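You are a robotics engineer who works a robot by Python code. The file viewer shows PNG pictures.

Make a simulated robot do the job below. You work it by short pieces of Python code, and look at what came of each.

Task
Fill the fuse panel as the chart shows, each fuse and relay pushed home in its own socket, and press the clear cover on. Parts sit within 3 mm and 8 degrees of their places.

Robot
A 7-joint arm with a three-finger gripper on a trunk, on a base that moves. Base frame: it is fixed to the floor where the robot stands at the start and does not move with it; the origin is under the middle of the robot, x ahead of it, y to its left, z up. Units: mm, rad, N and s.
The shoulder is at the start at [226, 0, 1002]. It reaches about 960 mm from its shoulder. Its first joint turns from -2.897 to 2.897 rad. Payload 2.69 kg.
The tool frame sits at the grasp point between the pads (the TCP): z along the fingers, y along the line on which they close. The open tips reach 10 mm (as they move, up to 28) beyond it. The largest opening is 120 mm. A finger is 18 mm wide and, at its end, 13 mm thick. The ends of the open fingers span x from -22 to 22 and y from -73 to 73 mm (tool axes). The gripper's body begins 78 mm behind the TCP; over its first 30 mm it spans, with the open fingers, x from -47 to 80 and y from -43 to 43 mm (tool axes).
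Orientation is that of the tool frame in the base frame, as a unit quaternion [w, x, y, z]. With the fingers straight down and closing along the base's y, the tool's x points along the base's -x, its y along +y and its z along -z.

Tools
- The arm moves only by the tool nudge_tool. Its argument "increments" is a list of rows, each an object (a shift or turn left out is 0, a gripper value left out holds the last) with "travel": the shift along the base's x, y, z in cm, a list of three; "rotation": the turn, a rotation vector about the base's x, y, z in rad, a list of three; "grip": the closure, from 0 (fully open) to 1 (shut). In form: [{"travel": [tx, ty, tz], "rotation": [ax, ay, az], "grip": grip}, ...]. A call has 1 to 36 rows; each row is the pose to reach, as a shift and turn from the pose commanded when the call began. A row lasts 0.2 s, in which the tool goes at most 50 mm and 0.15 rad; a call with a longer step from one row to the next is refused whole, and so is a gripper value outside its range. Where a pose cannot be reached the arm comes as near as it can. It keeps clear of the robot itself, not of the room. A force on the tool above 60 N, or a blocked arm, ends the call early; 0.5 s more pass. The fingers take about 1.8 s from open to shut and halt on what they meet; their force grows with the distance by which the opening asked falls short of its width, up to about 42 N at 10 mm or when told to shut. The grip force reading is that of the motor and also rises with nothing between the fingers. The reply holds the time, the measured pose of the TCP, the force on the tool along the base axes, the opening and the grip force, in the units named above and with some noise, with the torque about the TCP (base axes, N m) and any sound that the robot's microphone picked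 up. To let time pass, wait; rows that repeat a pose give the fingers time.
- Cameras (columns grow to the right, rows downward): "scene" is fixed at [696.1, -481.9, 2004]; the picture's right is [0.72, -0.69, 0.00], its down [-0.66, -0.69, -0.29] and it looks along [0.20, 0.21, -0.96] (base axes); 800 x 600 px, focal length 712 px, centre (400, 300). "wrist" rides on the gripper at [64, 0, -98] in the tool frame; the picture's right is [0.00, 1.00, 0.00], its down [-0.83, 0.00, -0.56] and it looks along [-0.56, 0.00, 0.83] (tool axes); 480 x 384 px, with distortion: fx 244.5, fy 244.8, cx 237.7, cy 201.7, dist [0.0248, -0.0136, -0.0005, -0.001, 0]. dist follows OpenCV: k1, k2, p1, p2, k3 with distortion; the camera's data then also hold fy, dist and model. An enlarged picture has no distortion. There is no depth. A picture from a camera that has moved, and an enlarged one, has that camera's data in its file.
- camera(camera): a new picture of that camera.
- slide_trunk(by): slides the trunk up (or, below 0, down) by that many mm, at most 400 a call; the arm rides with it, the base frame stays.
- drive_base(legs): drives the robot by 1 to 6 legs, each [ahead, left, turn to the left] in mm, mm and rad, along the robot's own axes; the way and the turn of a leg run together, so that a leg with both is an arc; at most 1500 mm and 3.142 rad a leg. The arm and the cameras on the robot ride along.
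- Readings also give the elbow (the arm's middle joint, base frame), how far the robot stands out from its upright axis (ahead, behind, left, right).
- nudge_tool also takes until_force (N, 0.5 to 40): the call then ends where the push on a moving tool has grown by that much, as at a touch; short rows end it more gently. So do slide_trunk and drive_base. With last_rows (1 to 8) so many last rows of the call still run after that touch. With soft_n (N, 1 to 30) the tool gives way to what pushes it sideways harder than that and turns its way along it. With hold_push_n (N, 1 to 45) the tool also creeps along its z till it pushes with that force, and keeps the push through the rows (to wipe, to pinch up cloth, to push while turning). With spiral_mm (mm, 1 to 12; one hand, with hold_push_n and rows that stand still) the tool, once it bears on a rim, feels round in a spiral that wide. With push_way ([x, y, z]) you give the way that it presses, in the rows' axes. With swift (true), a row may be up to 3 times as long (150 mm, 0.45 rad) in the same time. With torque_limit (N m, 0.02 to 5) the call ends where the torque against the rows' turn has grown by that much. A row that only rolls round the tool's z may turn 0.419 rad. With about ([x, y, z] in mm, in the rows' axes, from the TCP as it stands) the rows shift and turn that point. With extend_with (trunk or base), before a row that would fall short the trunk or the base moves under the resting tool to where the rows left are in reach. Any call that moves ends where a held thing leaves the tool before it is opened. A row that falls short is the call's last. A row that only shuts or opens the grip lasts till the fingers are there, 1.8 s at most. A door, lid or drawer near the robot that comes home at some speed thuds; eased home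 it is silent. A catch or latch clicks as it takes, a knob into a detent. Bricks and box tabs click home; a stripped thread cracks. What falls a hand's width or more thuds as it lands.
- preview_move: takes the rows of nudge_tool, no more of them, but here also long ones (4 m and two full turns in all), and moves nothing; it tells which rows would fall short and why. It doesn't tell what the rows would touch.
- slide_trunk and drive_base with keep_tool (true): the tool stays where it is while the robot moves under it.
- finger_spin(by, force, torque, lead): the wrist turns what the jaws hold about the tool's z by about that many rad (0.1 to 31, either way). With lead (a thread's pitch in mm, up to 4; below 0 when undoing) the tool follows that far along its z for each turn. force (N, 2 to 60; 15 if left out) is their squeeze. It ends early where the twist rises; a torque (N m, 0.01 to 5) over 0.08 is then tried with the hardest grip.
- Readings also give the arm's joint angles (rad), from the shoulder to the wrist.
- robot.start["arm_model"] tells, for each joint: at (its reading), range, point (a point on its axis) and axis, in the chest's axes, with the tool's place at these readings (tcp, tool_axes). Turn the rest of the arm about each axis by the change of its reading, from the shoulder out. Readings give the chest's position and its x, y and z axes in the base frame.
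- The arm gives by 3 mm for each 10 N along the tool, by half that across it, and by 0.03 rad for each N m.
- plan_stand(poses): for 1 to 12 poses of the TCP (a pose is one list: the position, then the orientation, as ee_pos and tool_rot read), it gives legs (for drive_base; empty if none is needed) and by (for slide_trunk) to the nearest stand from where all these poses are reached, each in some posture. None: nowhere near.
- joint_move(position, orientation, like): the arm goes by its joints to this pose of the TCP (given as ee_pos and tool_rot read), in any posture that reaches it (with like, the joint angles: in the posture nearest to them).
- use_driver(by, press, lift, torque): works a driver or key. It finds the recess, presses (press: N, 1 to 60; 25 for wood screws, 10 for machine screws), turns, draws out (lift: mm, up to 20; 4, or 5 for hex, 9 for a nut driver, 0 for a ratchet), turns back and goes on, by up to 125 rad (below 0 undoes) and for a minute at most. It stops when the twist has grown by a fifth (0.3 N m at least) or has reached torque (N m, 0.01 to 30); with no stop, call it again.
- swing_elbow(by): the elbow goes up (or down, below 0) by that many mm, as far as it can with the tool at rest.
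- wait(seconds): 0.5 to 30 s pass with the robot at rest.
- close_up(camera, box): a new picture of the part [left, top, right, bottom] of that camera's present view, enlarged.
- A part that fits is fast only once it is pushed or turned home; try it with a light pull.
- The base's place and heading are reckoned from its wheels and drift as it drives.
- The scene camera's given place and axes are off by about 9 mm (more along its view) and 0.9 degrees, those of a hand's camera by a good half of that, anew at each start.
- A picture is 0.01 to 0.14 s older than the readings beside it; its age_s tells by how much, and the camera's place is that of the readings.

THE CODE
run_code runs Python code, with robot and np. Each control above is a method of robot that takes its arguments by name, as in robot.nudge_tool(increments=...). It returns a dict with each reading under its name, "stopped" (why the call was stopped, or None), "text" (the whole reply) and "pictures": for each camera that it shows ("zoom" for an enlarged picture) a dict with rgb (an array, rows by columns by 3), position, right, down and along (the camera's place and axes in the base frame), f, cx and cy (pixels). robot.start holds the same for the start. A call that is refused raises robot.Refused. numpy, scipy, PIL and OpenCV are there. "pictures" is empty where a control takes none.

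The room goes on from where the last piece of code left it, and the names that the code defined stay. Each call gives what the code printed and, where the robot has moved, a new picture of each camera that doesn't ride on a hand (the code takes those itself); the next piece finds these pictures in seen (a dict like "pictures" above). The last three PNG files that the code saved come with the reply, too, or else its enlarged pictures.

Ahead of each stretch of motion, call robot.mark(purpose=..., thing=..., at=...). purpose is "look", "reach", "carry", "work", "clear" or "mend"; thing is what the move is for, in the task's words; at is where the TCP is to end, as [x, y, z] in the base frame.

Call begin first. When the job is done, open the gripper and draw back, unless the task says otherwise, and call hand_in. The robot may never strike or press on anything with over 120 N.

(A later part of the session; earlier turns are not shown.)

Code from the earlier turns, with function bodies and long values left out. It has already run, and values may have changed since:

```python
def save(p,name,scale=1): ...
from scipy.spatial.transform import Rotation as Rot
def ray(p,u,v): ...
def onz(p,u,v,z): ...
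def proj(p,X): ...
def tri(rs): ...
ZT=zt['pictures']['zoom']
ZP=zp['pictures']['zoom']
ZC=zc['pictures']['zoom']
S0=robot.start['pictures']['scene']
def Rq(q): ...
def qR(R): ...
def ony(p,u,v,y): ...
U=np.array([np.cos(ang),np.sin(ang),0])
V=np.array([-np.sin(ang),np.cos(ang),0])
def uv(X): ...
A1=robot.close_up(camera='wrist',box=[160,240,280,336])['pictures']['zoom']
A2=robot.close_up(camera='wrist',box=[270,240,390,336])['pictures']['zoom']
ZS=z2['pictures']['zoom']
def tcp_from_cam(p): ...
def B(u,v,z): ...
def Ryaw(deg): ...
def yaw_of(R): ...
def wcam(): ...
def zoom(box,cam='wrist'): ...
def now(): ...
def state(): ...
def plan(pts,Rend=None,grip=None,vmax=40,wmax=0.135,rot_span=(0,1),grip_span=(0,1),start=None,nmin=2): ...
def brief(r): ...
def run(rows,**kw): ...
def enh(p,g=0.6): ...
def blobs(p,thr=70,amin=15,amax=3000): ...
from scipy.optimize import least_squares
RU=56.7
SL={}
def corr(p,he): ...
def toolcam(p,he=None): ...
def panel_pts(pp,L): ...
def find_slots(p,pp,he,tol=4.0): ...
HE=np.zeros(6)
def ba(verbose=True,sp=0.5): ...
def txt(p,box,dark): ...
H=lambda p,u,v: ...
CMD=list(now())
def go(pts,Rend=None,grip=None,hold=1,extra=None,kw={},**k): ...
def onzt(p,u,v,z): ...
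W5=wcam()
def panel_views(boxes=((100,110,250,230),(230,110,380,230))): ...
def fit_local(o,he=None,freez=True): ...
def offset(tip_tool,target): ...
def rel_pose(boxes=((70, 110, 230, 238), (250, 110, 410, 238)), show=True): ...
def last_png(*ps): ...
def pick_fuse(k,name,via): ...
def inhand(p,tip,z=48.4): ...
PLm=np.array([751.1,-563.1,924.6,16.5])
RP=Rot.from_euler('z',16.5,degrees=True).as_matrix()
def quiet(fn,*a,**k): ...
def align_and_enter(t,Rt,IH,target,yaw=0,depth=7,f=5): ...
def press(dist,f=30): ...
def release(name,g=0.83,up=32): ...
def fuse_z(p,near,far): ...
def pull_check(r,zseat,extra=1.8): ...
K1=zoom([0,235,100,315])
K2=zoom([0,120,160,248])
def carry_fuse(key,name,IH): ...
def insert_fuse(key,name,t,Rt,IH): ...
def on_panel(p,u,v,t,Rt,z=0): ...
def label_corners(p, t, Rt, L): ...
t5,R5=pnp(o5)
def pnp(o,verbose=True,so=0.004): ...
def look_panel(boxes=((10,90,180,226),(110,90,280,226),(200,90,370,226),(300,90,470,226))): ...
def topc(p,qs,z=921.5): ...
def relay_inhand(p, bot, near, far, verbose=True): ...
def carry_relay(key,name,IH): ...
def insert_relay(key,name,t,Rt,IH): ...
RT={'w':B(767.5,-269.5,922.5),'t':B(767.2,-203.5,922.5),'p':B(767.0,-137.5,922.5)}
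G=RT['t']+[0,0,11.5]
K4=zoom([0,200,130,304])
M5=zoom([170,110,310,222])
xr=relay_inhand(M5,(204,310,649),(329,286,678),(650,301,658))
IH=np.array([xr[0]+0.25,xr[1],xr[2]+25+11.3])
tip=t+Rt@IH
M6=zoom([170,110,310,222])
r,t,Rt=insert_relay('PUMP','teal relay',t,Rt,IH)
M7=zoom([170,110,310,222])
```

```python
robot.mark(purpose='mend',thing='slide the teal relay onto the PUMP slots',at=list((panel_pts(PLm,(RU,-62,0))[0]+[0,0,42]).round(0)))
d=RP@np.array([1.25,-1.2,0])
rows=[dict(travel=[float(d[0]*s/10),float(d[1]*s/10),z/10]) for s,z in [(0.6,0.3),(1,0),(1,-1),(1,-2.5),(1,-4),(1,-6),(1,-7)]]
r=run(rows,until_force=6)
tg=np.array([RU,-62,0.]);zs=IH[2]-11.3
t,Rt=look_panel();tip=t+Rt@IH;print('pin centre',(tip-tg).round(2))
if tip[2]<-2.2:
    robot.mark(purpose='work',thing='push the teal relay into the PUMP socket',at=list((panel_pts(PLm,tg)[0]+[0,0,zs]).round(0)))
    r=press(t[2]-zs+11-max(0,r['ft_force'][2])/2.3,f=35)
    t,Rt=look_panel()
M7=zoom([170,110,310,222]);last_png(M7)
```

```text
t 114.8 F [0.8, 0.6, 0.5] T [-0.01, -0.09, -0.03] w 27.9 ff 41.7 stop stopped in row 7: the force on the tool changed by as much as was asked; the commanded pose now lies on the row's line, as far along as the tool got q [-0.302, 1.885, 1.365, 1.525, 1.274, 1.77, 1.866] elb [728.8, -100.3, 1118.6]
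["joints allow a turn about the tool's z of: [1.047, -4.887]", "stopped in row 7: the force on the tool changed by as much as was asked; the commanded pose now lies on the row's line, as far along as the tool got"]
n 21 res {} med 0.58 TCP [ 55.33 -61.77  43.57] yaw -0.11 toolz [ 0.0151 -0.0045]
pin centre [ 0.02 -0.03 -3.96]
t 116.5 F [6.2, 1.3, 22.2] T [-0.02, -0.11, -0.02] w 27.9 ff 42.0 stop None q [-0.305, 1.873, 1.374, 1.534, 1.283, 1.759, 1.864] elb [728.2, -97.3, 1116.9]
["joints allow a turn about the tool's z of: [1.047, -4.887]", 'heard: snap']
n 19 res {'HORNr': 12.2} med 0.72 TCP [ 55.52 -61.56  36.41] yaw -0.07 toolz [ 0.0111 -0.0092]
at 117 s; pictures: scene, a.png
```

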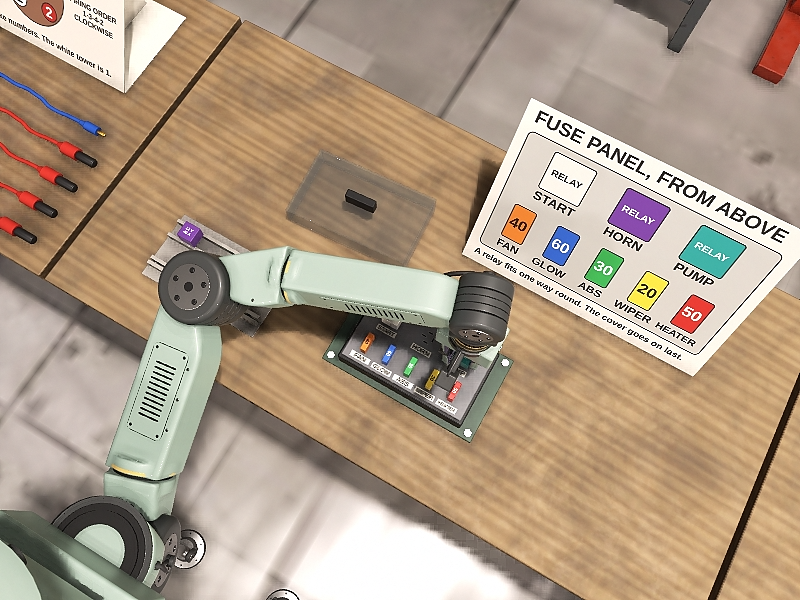

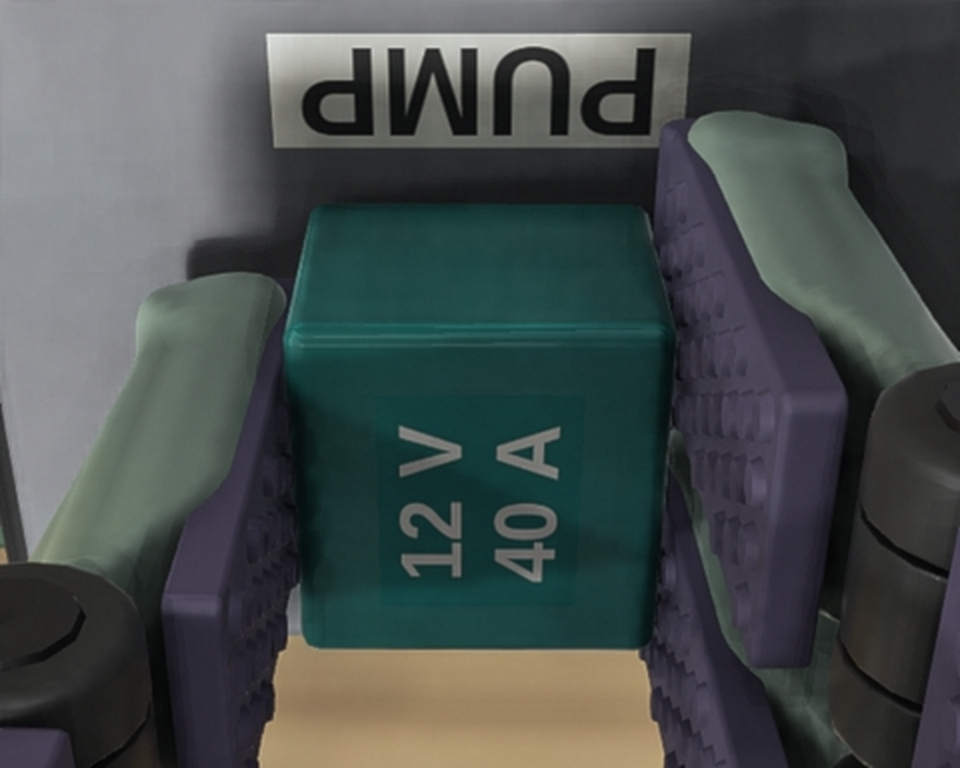

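```python
robot.mark(purpose='work',thing='check the teal relay with a light pull',at=list(now()[0].round(0)))
assert pull_check(r,t[2])
release('teal relay',g=0.66,up=34)
t,Rt=look_panel();print('pnp',uv(B(*PLm[:3])+RP@t),'cmd',uv(CMD[0]))
CMD[0]=0.4*CMD[0]+0.6*(B(*PLm[:3])+RP@t)
CMD[1]=Rot.from_rotvec(0.5*Rot.from_matrix(RP@Rt@CMD[1].T).as_rotvec()).as_matrix()@CMD[1]
G=RT['p']+[0,0,11.5]
robot.mark(purpose='reach',thing='purple relay',at=list(G.round(0)))
r=go([B(803,-560,1003),G+B(0,-10,44),G+[0,0,20],G],Ryaw(106.5),grip=0.62,rot_span=(0,0.7),hold=1,extra=1.0,vmax=38)
state();M8=zoom([170,110,310,222]);last_png(wcam(),M8)
```

```text
t 117.2 F [2.6, -1.7, -1.6] T [-0.08, -0.1, -0.04] w 27.9 ff 42.3 stop None q [-0.304, 1.874, 1.372, 1.529, 1.276, 1.765, 1.868] elb [730.1, -99.8, 1113.2]
["joints allow a turn about the tool's z of: [1.047, -4.887]"]
n 19 res {'HORNr': 11.1} med 0.58 TCP [ 55.83 -61.68  36.44] yaw -0.09 toolz [ 0.0042 -0.006 ]
t 118.9 F [0.4, -0.1, 0.5] T [0.01, -0.01, 0.02] w 41.0 ff 0.1 stop None q [-0.286, 1.922, 1.339, 1.471, 1.239, 1.822, 1.885] elb [728.3, -108.1, 1130.0]
["joints allow a turn about the tool's z of: [1.047, -4.887]"]
n 24 res {} med 0.63 TCP [ 53.81 -60.12  71.97] yaw -0.14 toolz [0.002  0.0008]
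pnp [ 805.2 -622.9  996.6] cmd [ 806.9 -624.   995.7]
t 123.7 F [0.9, -0.3, 0.6] T [0.0, -0.01, 0.02] w 27.9 ff 37.5 stop None q [-1.391, 1.808, 1.333, 1.749, 1.297, 1.752, 1.168] elb [420.2, 87.9, 1092.5]
['mean force: [0.05, -0.04, -0.09]', "joints allow a turn about the tool's z of: [1.745, -1.745]"]
uvz [ 767.24 -137.37  934.55] yaw 106.58 toolz [ 0.0033  0.0054 -1.    ]
at 124 s; pictures: scene, a.png, b.png
```

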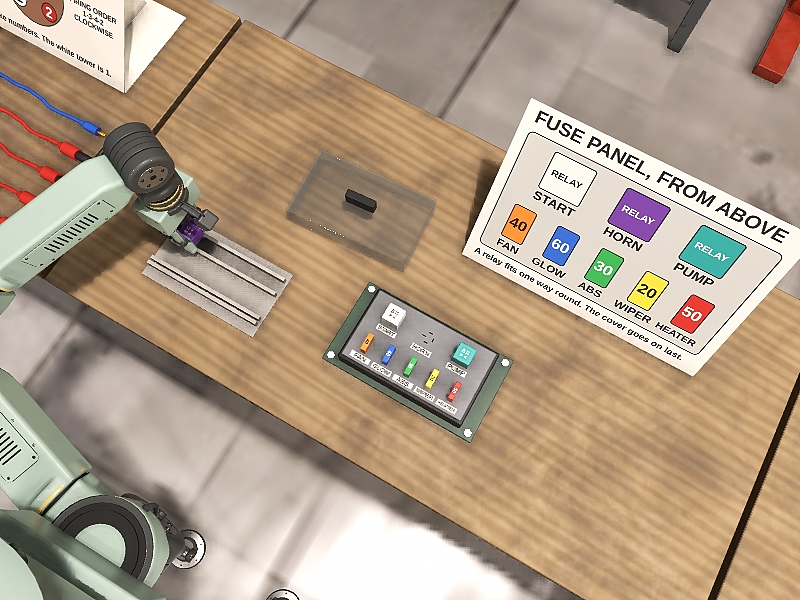

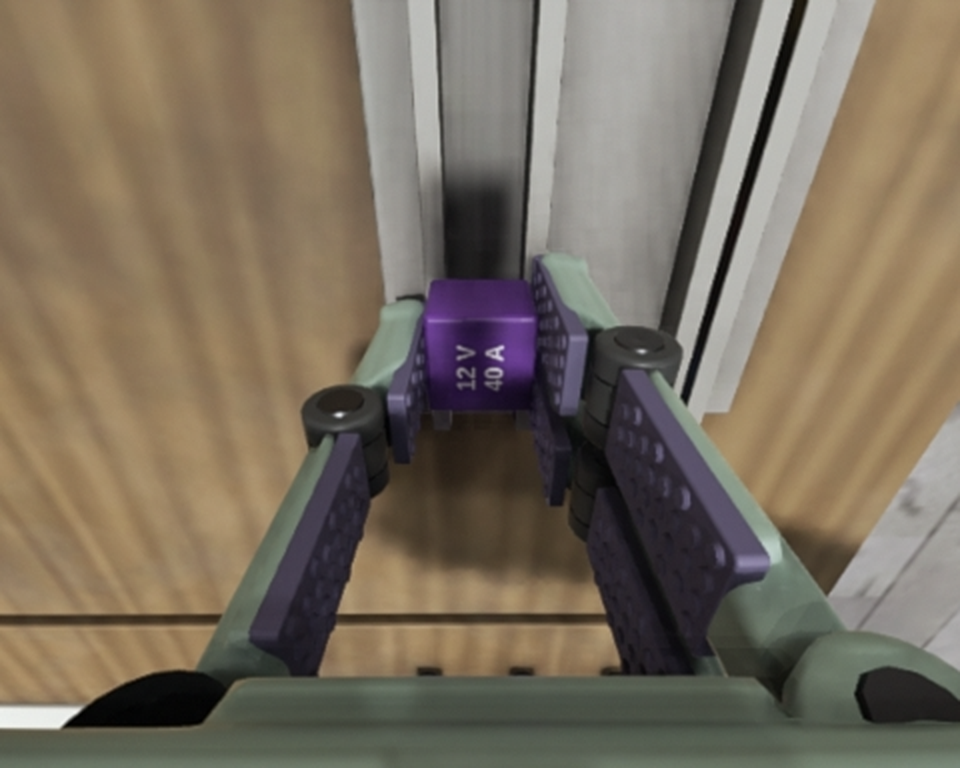

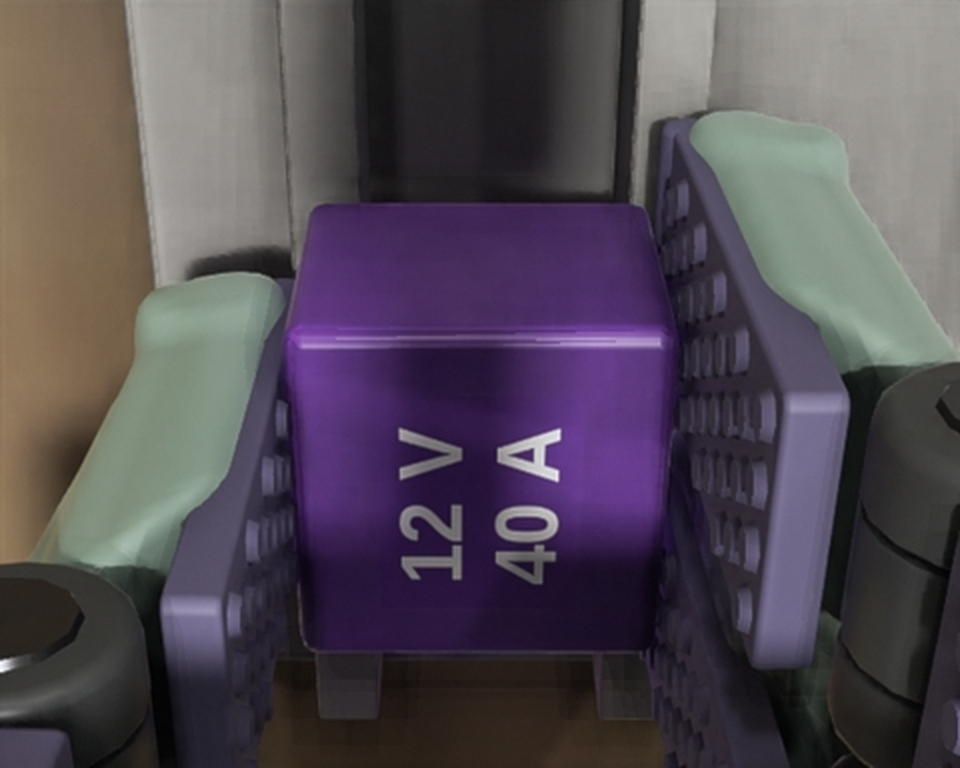

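```python
xr=relay_inhand(M8,(204,309,649),(331,286,679),(653,301,659))
IH=np.array([xr[0]+0.25,xr[1],xr[2]+25+11.3])
r=carry_relay('HORN','purple relay',IH)
state()
t,Rt=look_panel();tip=t+Rt@IH;print('pin centre',(tip-[RU,0,0]).round(2))
print('cmd in panel',(RP.T@(CMD[0]-B(*PLm[:3]))).round(2))
M9=zoom([170,110,310,222]);K5=zoom([280,180,480,340]);last_png(wcam(),M9)
```

```text
relay xc,yc,ztop [-0.79 -0.04 10.72] [ 1.8 -1.9  0.6 -0.4 -2.3  2.4 -1.6  2.7 -1.5]
t 127.9 F [-0.5, 0.4, -0.2] T [-0.02, 0.0, 0.02] w 27.9 ff 41.8 stop None q [-0.454, 1.878, 1.314, 1.604, 1.25, 1.799, 1.918] elb [699.9, -55.2, 1116.7]
['mean force: [0.51, 0.1, -0.62]', "joints allow a turn about the tool's z of: [1.047, -5.061]"]
uvz [ 806.88 -564.44  974.72] yaw 16.63 toolz [ 0.0035 -0.0024 -1.    ]
n 21 res {} med 0.57 TCP [56.51 -0.91 50.99] yaw 0.08 toolz [ 0.0035 -0.0051]
pin centre [ 0.52 -1.19  3.97]
cmd in panel [5.616e+01 4.000e-02 5.202e+01]
at 128 s; pictures: scene, a.png, b.png
```

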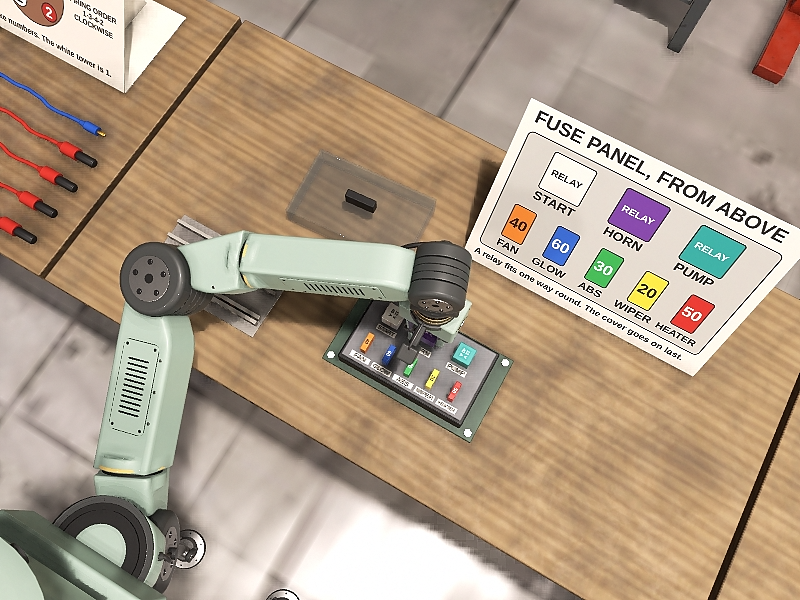

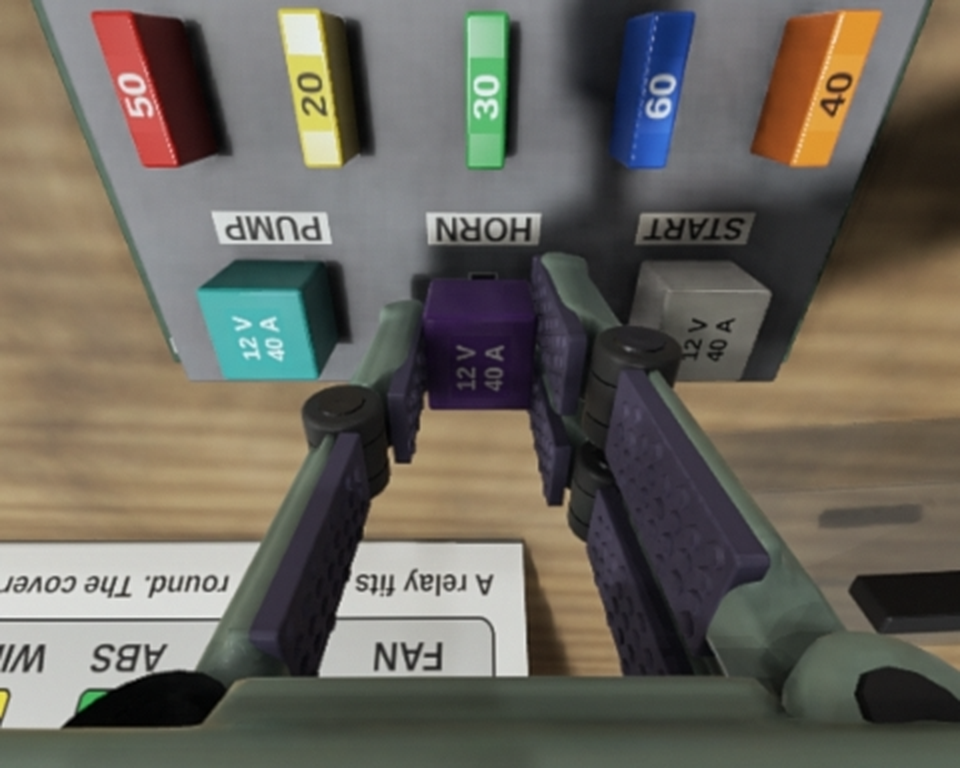

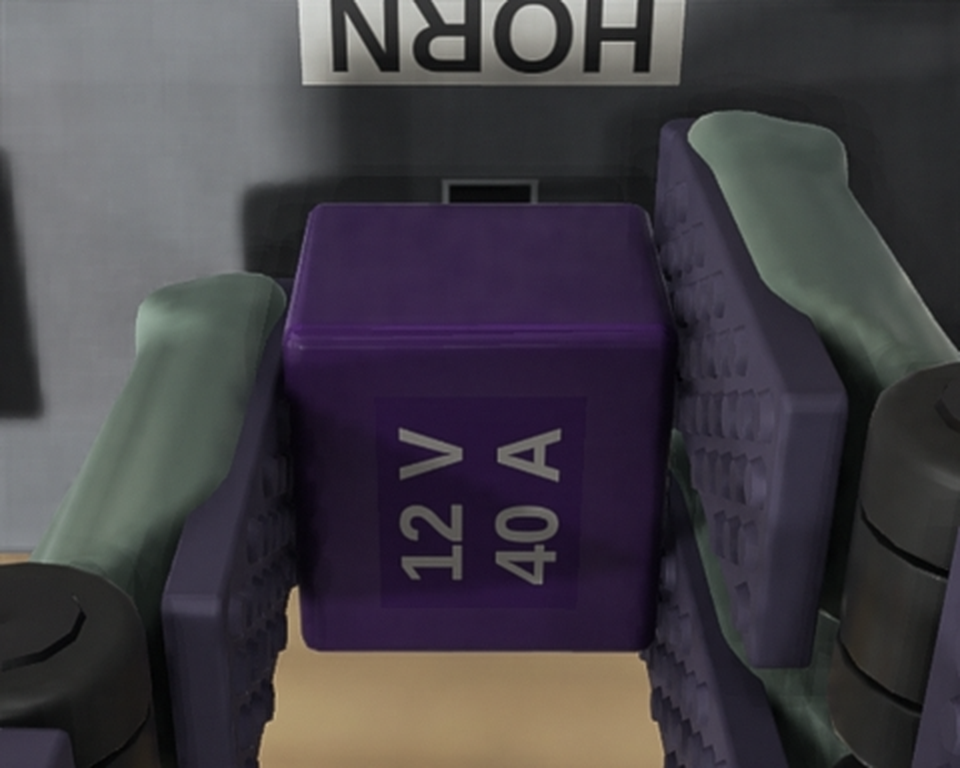

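```python
t_eff=t-0.25*np.r_[(tip-[RU,0,0])[:2],0]
r,t,Rt=insert_relay('HORN','purple relay',t_eff,Rt,IH)
M10=zoom([170,110,310,222]);last_png(M10)
```

```text
correct [-0.22  0.75 -3.97] [ 0.11  0.24 -0.08]
t 130.1 F [0.9, 0.1, 0.6] T [0.03, 0.04, -0.01] w 27.9 ff 41.9 stop stopped in row 7: the force on the tool changed by as much as was asked; the commanded pose now lies on the row's line, as far along as the tool got q [-0.454, 1.869, 1.325, 1.613, 1.257, 1.796, 1.916] elb [701.2, -53.4, 1111.6]
["joints allow a turn about the tool's z of: [1.047, -5.061]", "stopped in row 7: the force on the tool changed by as much as was asked; the commanded pose now lies on the row's line, as far along as the tool got"]
n 20 res {} med 0.54 TCP [56.37 -0.1  43.24] yaw 0.10 toolz [0.0008 0.0025]
pin centre [ 0.25 -0.02 -3.78]
t 131.9 F [2.2, 1.3, 22.2] T [-0.03, -0.02, -0.03] w 27.9 ff 41.7 stop None q [-0.459, 1.857, 1.333, 1.63, 1.271, 1.778, 1.911] elb [700.5, -51.7, 1109.2]
["joints allow a turn about the tool's z of: [1.047, -5.061]", 'heard: snap']
n 18 res {} med 0.64 TCP [56.02  0.14 35.8 ] yaw 0.15 toolz [ 0.0081 -0.0028]
at 132 s; pictures: scene, a.png
```

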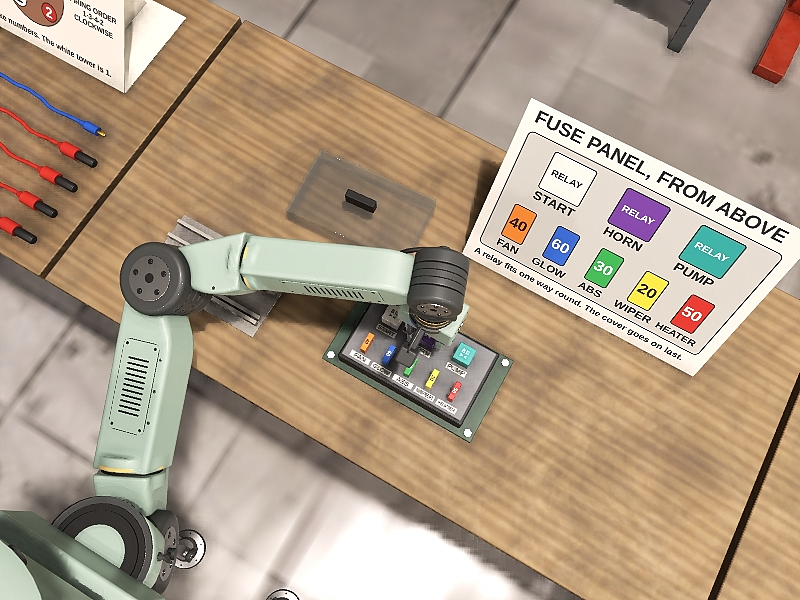

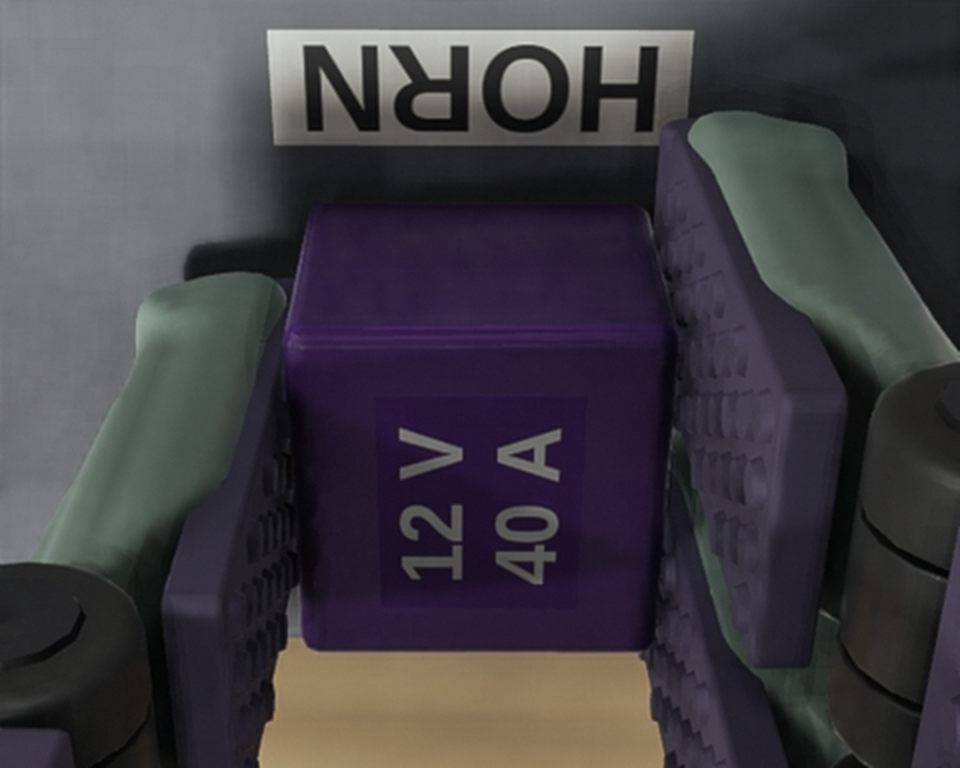

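```python
rb,tb=r,t
print('grey top',[on_panel(W5,u/2,v/2,t5,R5).round(1) for u,v in [(127,184),(826,186),(718,481),(233,480)]])
# scene camera refit to the panel frame
so=[]
for c,s,m in blobs(ZS,80,120,400):
    X=onz(ZS,*c,926);L=np.array([X@U-730.15-(X@V+560.8)*-0.005,X@V+560.8])
    k=min(SL,key=lambda k:np.linalg.norm(np.array(SL[k][:2])-L))
    if np.linalg.norm(np.array(SL[k][:2])-L)<1.0: so.append((ZS,panel_pts(PLm,SL[k])[0],c))
print(len(so))
for q,(a,b) in zip([(567.5,557.5),(85.5,282),(701,310),(229,49.5)],[(-1,-1),(-1,1),(1,-1),(1,1)]):
    so.append((ZP,panel_pts(PLm,(26.8+63.5*a,123.1*b,-35.5))[0],np.array(q)-0.5))
for q,X in [((503,466),B(701.4,-288.7,919.3)),((307,353),B(701.1,-204.5,919.3)),((116,243),B(700.8,-120.4,919.3)),((561,287),B(767.5,-269.5,922.7)),((260,115),B(767.0,-137.5,922.7))]:
    so.append((ZT,X,np.array(q)-0.5))
def scorr(p,e):
    Re=Rot.from_rotvec(e[3:]).as_matrix();q=dict(p);q.update(position=p['position']+e[:3],right=Re@p['right'],down=Re@p['down'],along=Re@p['along']);return q
def res(e): return np.concatenate([(proj(scorr(p,e),X)[0]-q)/p['f']/0.0005 for p,X,q in so]+[e[:3]/15,e[3:]/0.015])
s=least_squares(res,np.zeros(6),x_scale=[1,1,1,.001,.001,.001]);SE=s.x;print(SE.round(4),np.sqrt(np.mean(s.fun**2)))
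cZ=scorr(ZC,SE)
for nm,rs in {'handle top -v,-u':[ray(cZ,441,282),ray(corr(K1,HE),255/2,374/2)],'handle top +v,-u':[ray(cZ,314,235),ray(corr(K1,HE),594/2,692/2),ray(corr(K4,HE),76/2,194/2)],'handle top -v,+u':[ray(cZ,450,261),ray(corr(K1,HE),133/2,391/2)],'handle bot -v,-u':[ray(cZ,437,314),ray(corr(K1,HE),420/2,186/2)],'handle bot +v,-u':[ray(cZ,316,262),ray(corr(K1,HE),711/2,506/2),ray(corr(K4,HE),233/2,60/2)],'top +u+v':[ray(cZ,211,38),ray(corr(K4,HE),143/2,602/2)]}.items():
    X,e=tri(rs);print(nm,uv(X),np.round(e,1))
save(K5,'a.png',2);save(K2,'b.png',2);save(ZC,'c.png',1.5)
```

```text
grey top [array([ -32. , -102.8,    0. ]), array([-32. , 103.7,   0. ]), array([ 86. , 104.8,   0. ]), array([  85.4, -104.1,    0. ])]
18
[ 1.26504e+01  8.51140e+00 -5.49660e+00 -4.00000e-03 -8.00000e-03
 -1.00000e-04] 0.39316191947268553
handle top -v,-u [ 948.9 -381.3  945.9] [1.2 1.2]
handle top +v,-u [ 942.  -331.6  946.7] [0.4 0.4 0.1]
handle top -v,+u [ 958.2 -381.2  947.4] [0. 0.]
handle bot -v,-u [ 945.2 -382.5  925.4] [0. 0.]
handle bot +v,-u [ 941.1 -332.1  925.3] [1.  0.8 0.2]
top +u+v [1002.1 -245.3  924.5] [0.2 0.2]
at 132 s; pictures: a.png, b.png, c.png
```

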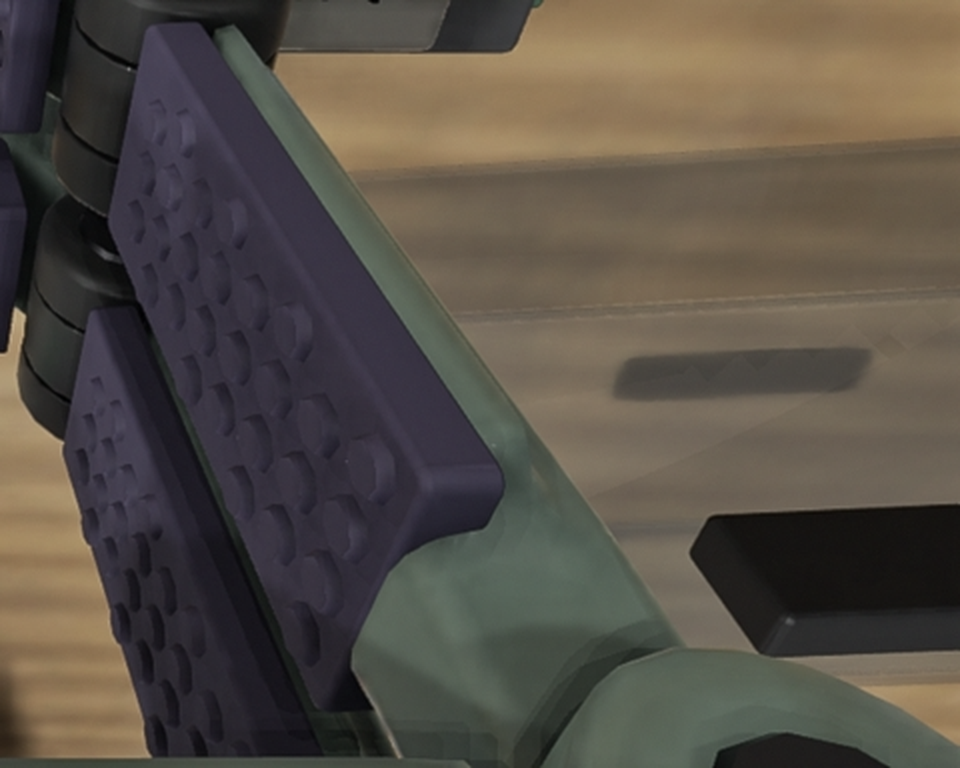

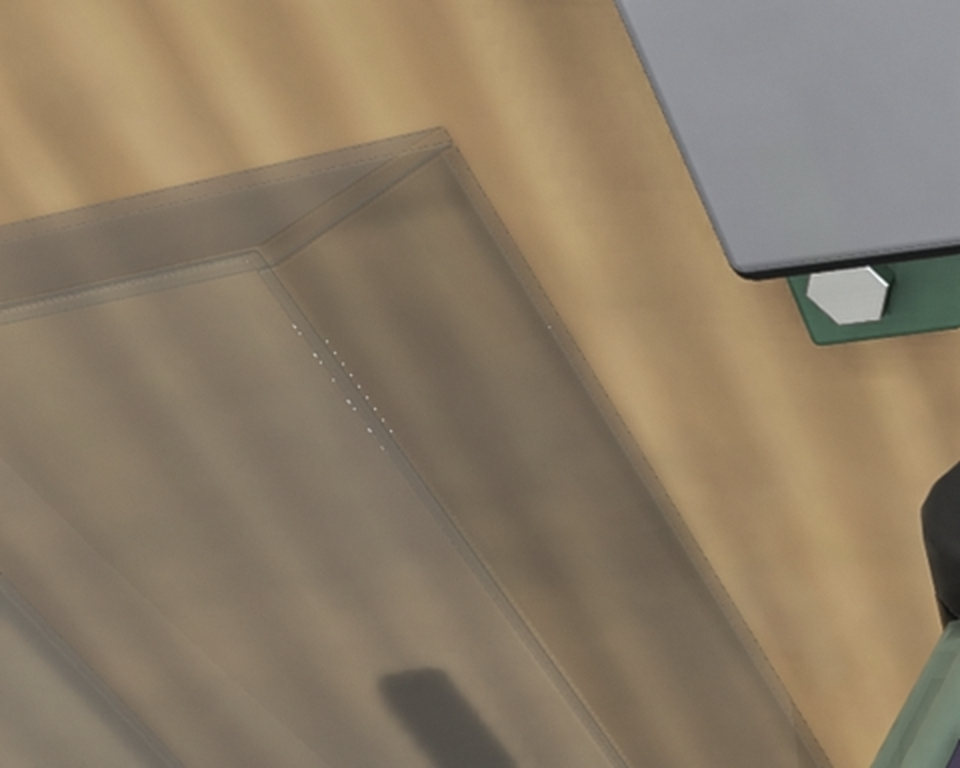

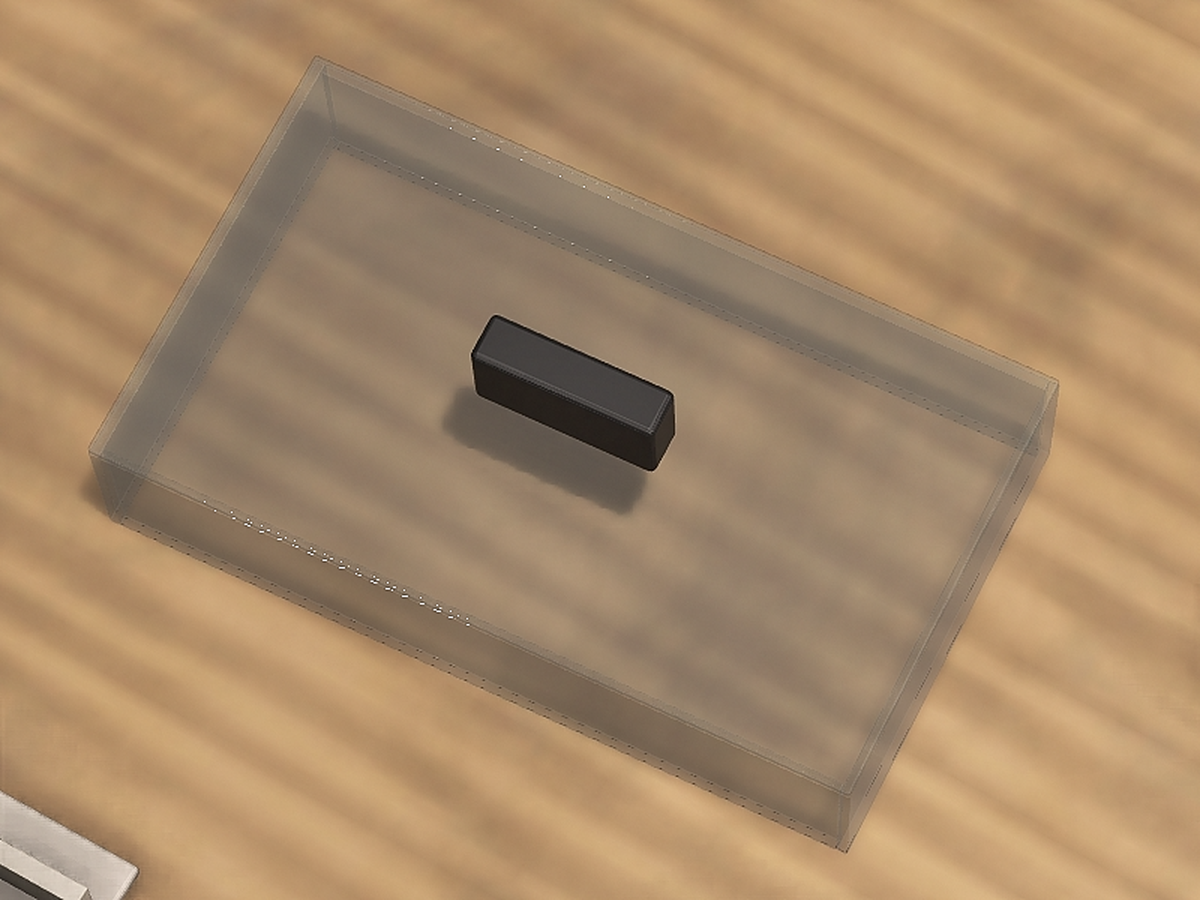

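```python
tc=np.array([onz(cZ,u/1.5-.17,v/1.5-.17,924.7) for u,v in [(316,56),(1059,381),(850,794),(89,452)]])
print([uv(x) for x in tc],uv(tc.mean(0)));print([np.linalg.norm(tc[i]-tc[(i+1)%4]).round(1) for i in range(4)])
e=(tc[0]-tc[1])+(tc[3]-tc[2]);CY=np.degrees(np.arctan2(-e[0],e[1]));print('yaw',CY)
for nm,rs in {'bot -u-v':[ray(cZ,847/1.5,852/1.5),ray(corr(K2,HE),444/2,127/2)],'top -u-v':[ray(cZ,850/1.5,794/1.5),ray(corr(K2,HE),256/2,248/2)]}.items():
    X,e=tri(rs);print(nm,uv(X),np.round(e,1))
hc=np.array([onz(cZ,u/1.5-.17,v/1.5-.17,946.7) for u,v in [(494,314),(676,392),(655,433),(470,354)]]);print([uv(x) for x in hc],uv(hc.mean(0)))
# panel rim from the scene close-up and the first side view
sP=scorr(ZP,SE);inP=lambda X:(RP.T@(X-B(*PLm[:3]))).round(1)
print('grey',[inP(onz(sP,u,v,PLm[2])) for u,v in [(122,279),(259,52),(673,284),(541,517)]])
for nm,(p,u,v),q in [('grey nr',(A1,212,420),(541,517)),('shoulder nr',(A1,187,350),(545,527)),('grey nl',(A2,789,417),(122,279)),('shoulder nl',(A2,804,350),(111,290))]:
    X,e=tri([ray(corr(p,HE),u/2,v/2),ray(sP,*q)]);print(nm,inP(X),np.round(e,1))
c1=corr(A1,HE)
for row in (422,378,352,190,137,108):
    print(row,[inP(onz(c1,700/2,row/2,PLm[2]+z)) for z in (0,-6,-8,-38,-44)])
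```

```text
[array([1002.1, -244.9,  924.7]), array([1019.4, -458.7,  924.7]), array([ 894.8, -468.9,  924.7]), array([ 877. , -255. ,  924.7])] [ 948.3 -356.9  924.7]
[np.float64(214.6), np.float64(125.1), np.float64(214.7), np.float64(125.6)]
yaw 20.897248240352443
bot -u-v [ 894.1 -469.4  882.9] [0.3 0.3]
top -u-v [ 895.5 -469.   922.7] [0.4 0.4]
[array([ 953.7, -330.6,  946.7]), array([ 958.5, -381.2,  946.7]), array([ 946.2, -382.4,  946.7]), array([ 941.2, -331.1,  946.7])] [ 949.9 -356.3  946.7]
grey [array([-32.9, 103.3,  -0. ]), array([ 86.9, 104.1,  -0. ]), array([  85.4, -106.4,   -0. ]), array([ -32.4, -104.6,   -0. ])]
grey nr [-3.240e+01 -1.043e+02 -1.000e-01] [0.3 0.3]
shoulder nr [ -33.8 -108.8  -10.7] [0.5 0.5]
grey nl [-3.290e+01  1.032e+02 -1.000e-01] [0.1 0.1]
shoulder nl [-38.6 106.4  -7.1] [0.3 0.3]
422 [array([-31.9, -34.7,   0. ]), array([-23.6, -34.3,  -6. ]), array([-20.8, -34.1,  -8. ]), array([ 21. , -31.6, -38. ]), array([ 29.4, -31.1, -44. ])]
378 [array([-41.8, -35. ,   0. ]), array([-33.8, -34.6,  -6. ]), array([-31.1, -34.4,  -8. ]), array([  9., -32., -38.]), array([ 17. , -31.5, -44. ])]
352 [array([-47.5, -35.2,   0. ]), array([-39.7, -34.7,  -6. ]), array([-37. , -34.6,  -8. ]), array([  2.1, -32.2, -38. ]), array([  9.9, -31.7, -44. ])]
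190 [array([-80. , -36.2,   0. ]), array([-73.3, -35.8,  -6. ]), array([-71. , -35.6,  -8. ]), array([-37.5, -33.4, -38. ]), array([-30.8, -33. , -44. ])]
137 [array([-89.7, -36.5,   0. ]), array([-83.3, -36.1,  -6. ]), array([-81.2, -35.9,  -8. ]), array([-49.3, -33.8, -38. ]), array([-43. , -33.3, -44. ])]
108 [array([-94.8, -36.7,   0. ]), array([-88.6, -36.2,  -6. ]), array([-86.6, -36.1,  -8. ]), array([-55.6, -34. , -38. ]), array([-49.4, -33.5, -44. ])]
at 132 s; pictures: none, as the robot has not moved
```

```python
sS=scorr(S0,SE);print('chart foot',uv(onz(sS,463,254,881)),uv(onz(sS,695,377,881)))
robot.mark(purpose='work',thing='check the purple relay with a light pull',at=list(now()[0].round(0)))
assert pull_check(rb,tb[2])
release('purple relay',g=0.66,up=34)
t,Rt=look_panel();print('pnp',uv(B(*PLm[:3])+RP@t),'cmd',uv(CMD[0]))
Wfull=wcam()
CMD[0]=0.4*CMD[0]+0.6*(B(*PLm[:3])+RP@t)
CMD[1]=Rot.from_rotvec(0.5*Rot.from_matrix(RP@Rt@CMD[1].T).as_rotvec()).as_matrix()@CMD[1]
G=B(949.3,-356.6,960)
path=[B(850,-480,1006),G+B(-6,-8,38),G+[0,0,26]]
print(robot.preview_move(increments=plan(path,Ryaw(110.9),start=tuple(CMD)))['text'])
robot.mark(purpose='reach',thing='handle of the clear cover',at=list(G.round(0)))
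r=go(path,Ryaw(110.9),grip=0.74,rot_span=(0,0.85),hold=1)
state();W10=wcam();N1=zoom([170,90,310,202]);last_png(Wfull,W10,N1)
```

```text
chart foot [ 973.6 -538.6  881. ] [ 976.9 -958.7  881. ]
t 132.6 F [0.7, 0.8, 0.2] T [-0.09, -0.11, 0.01] w 27.9 ff 41.4 stop None q [-0.459, 1.859, 1.332, 1.627, 1.265, 1.784, 1.913] elb [700.1, -52.7, 1106.8]
["joints allow a turn about the tool's z of: [1.047, -5.061]"]
n 18 res {} med 0.48 TCP [5.625e+01 5.000e-02 3.581e+01] yaw 0.11 toolz [ 0.0026 -0.0005]
t 134.1 F [0.3, 0.0, 0.0] T [0.01, 0.01, 0.0] w 40.9 ff 0.0 stop None q [-0.447, 1.902, 1.292, 1.571, 1.229, 1.833, 1.941] elb [698.8, -62.4, 1125.3]
["joints allow a turn about the tool's z of: [1.047, -5.061]"]
n 24 res {} med 0.58 TCP [56.37  1.59 70.77] yaw -0.39 toolz [ 0.0034 -0.0007]
pnp [ 807.5 -561.2  995.4] cmd [ 807.2 -562.9  994.3]
every row is in reach
t 137.8 F [0.0, 0.1, -0.3] T [0.01, 0.0, -0.05] w 30.8 ff 0.0 stop None q [-0.59, 1.943, 1.511, 1.084, 1.26, 1.794, 0.963] elb [663.9, -25.7, 1129.6]
["joints allow a turn about the tool's z of: [1.92, -4.014]"]
uvz [ 949.99 -357.5   985.67] yaw 110.83 toolz [-3.8e-03 -8.0e-04 -1.0e+00]
at 138 s; pictures: scene, a.png, b.png, c.png
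```

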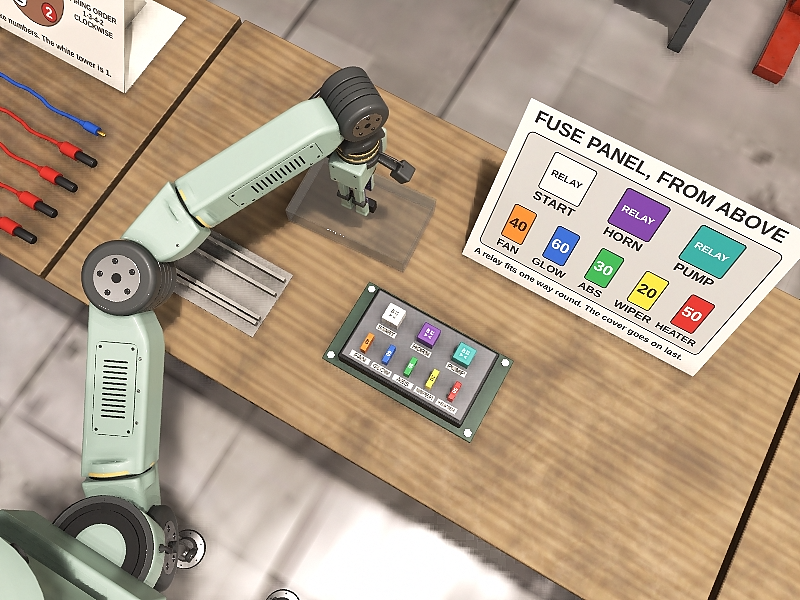

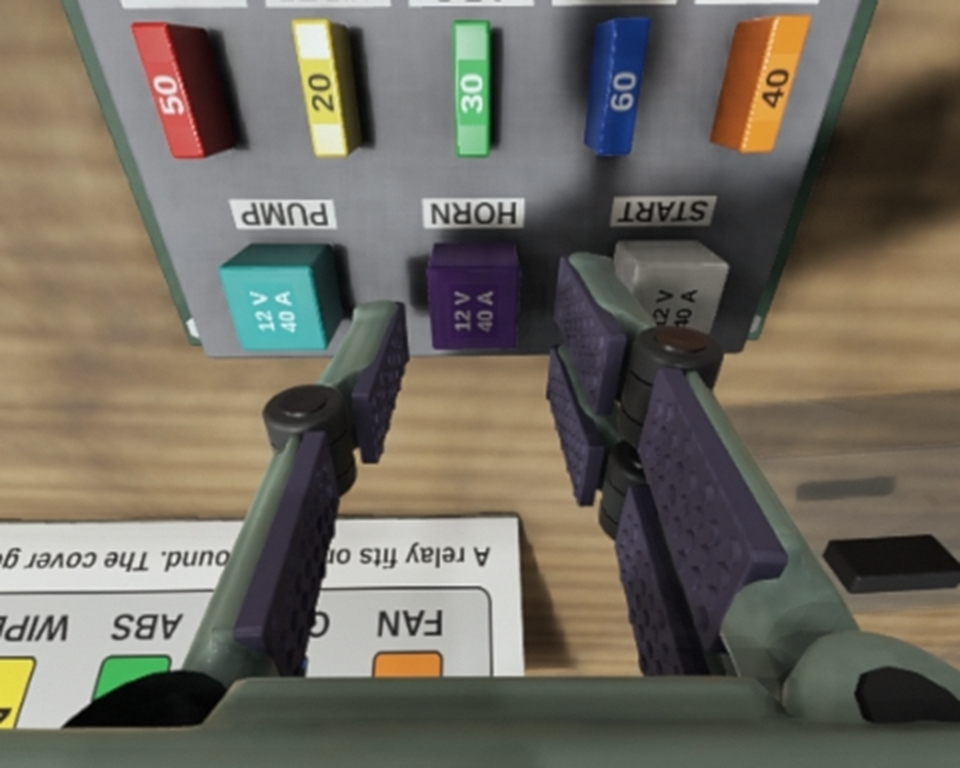

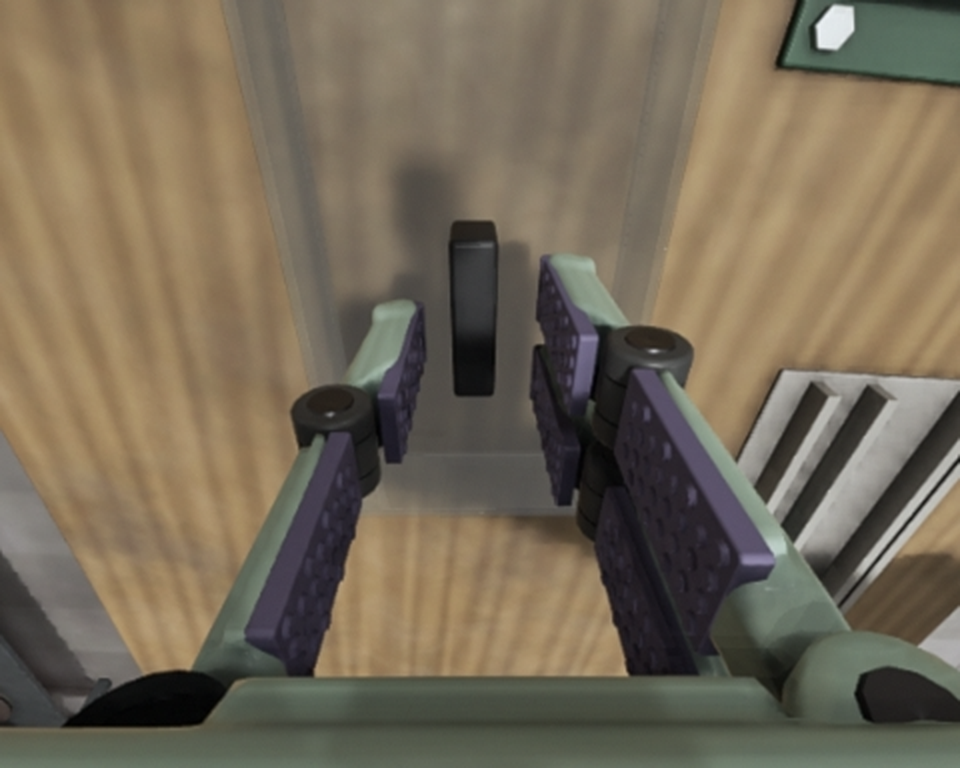

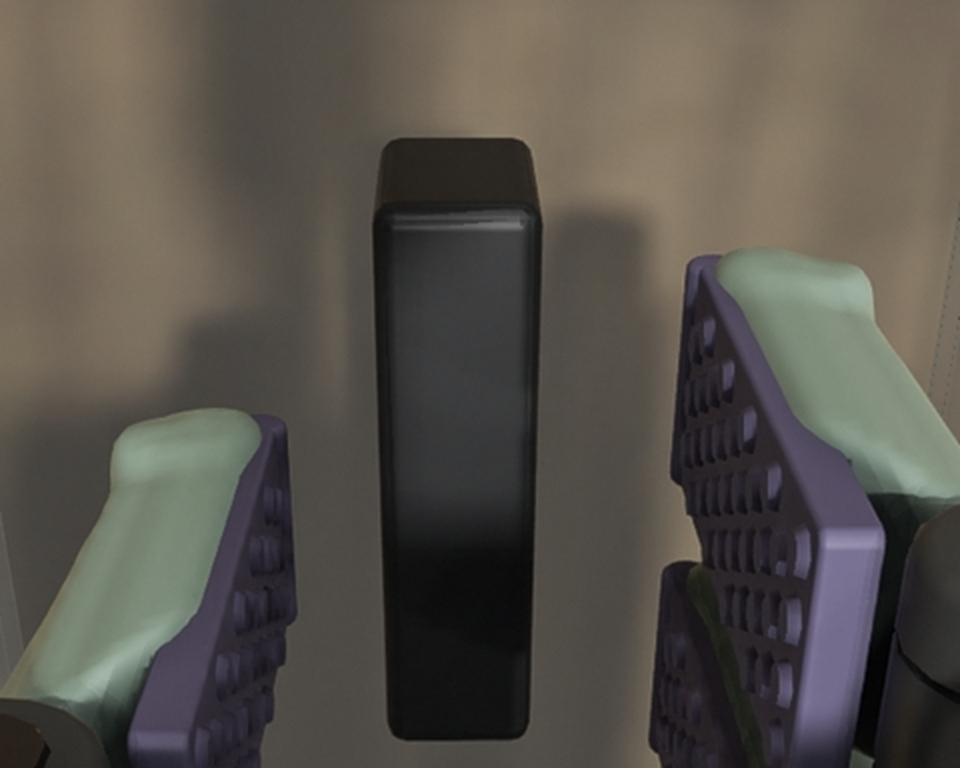

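```python
for z in (945,947,949): c=topc(N1,[(373,212),(543,212),(530,740),(388,740)],z)
print(uv(onz(corr(N1,HE),456/2,139/2,924)))
N2=zoom([95,0,225,104]);N3=zoom([270,0,400,104]);N4=zoom([175,200,305,304])
def con(p):
    g=p['rgb'].astype(float);m=g.mean((0,1));return np.clip((g-m)*2.5+128,0,255).astype(np.uint8)
save(con(N2),'a.png',2);save(con(N3),'b.png',2);save(con(N4),'c.png',2)
```

```text
[array([ 960.1, -378.8]), array([ 946.3, -379.9]), array([ 942.1, -328.6]), array([ 956.1, -327.6])] [ 951.2 -353.7  945. ]
[array([ 960.1, -379.4]), array([ 946.5, -380.4]), array([ 942.3, -329.9]), array([ 956.1, -328.9])] [ 951.3 -354.6  947. ]
[array([ 960.1, -379.9]), array([ 946.6, -381. ]), array([ 942.6, -331.2]), array([ 956.1, -330.2])] [ 951.3 -355.6  949. ]
[ 953.3 -380.   924. ]
at 138 s; pictures: a.png, b.png, c.png
```

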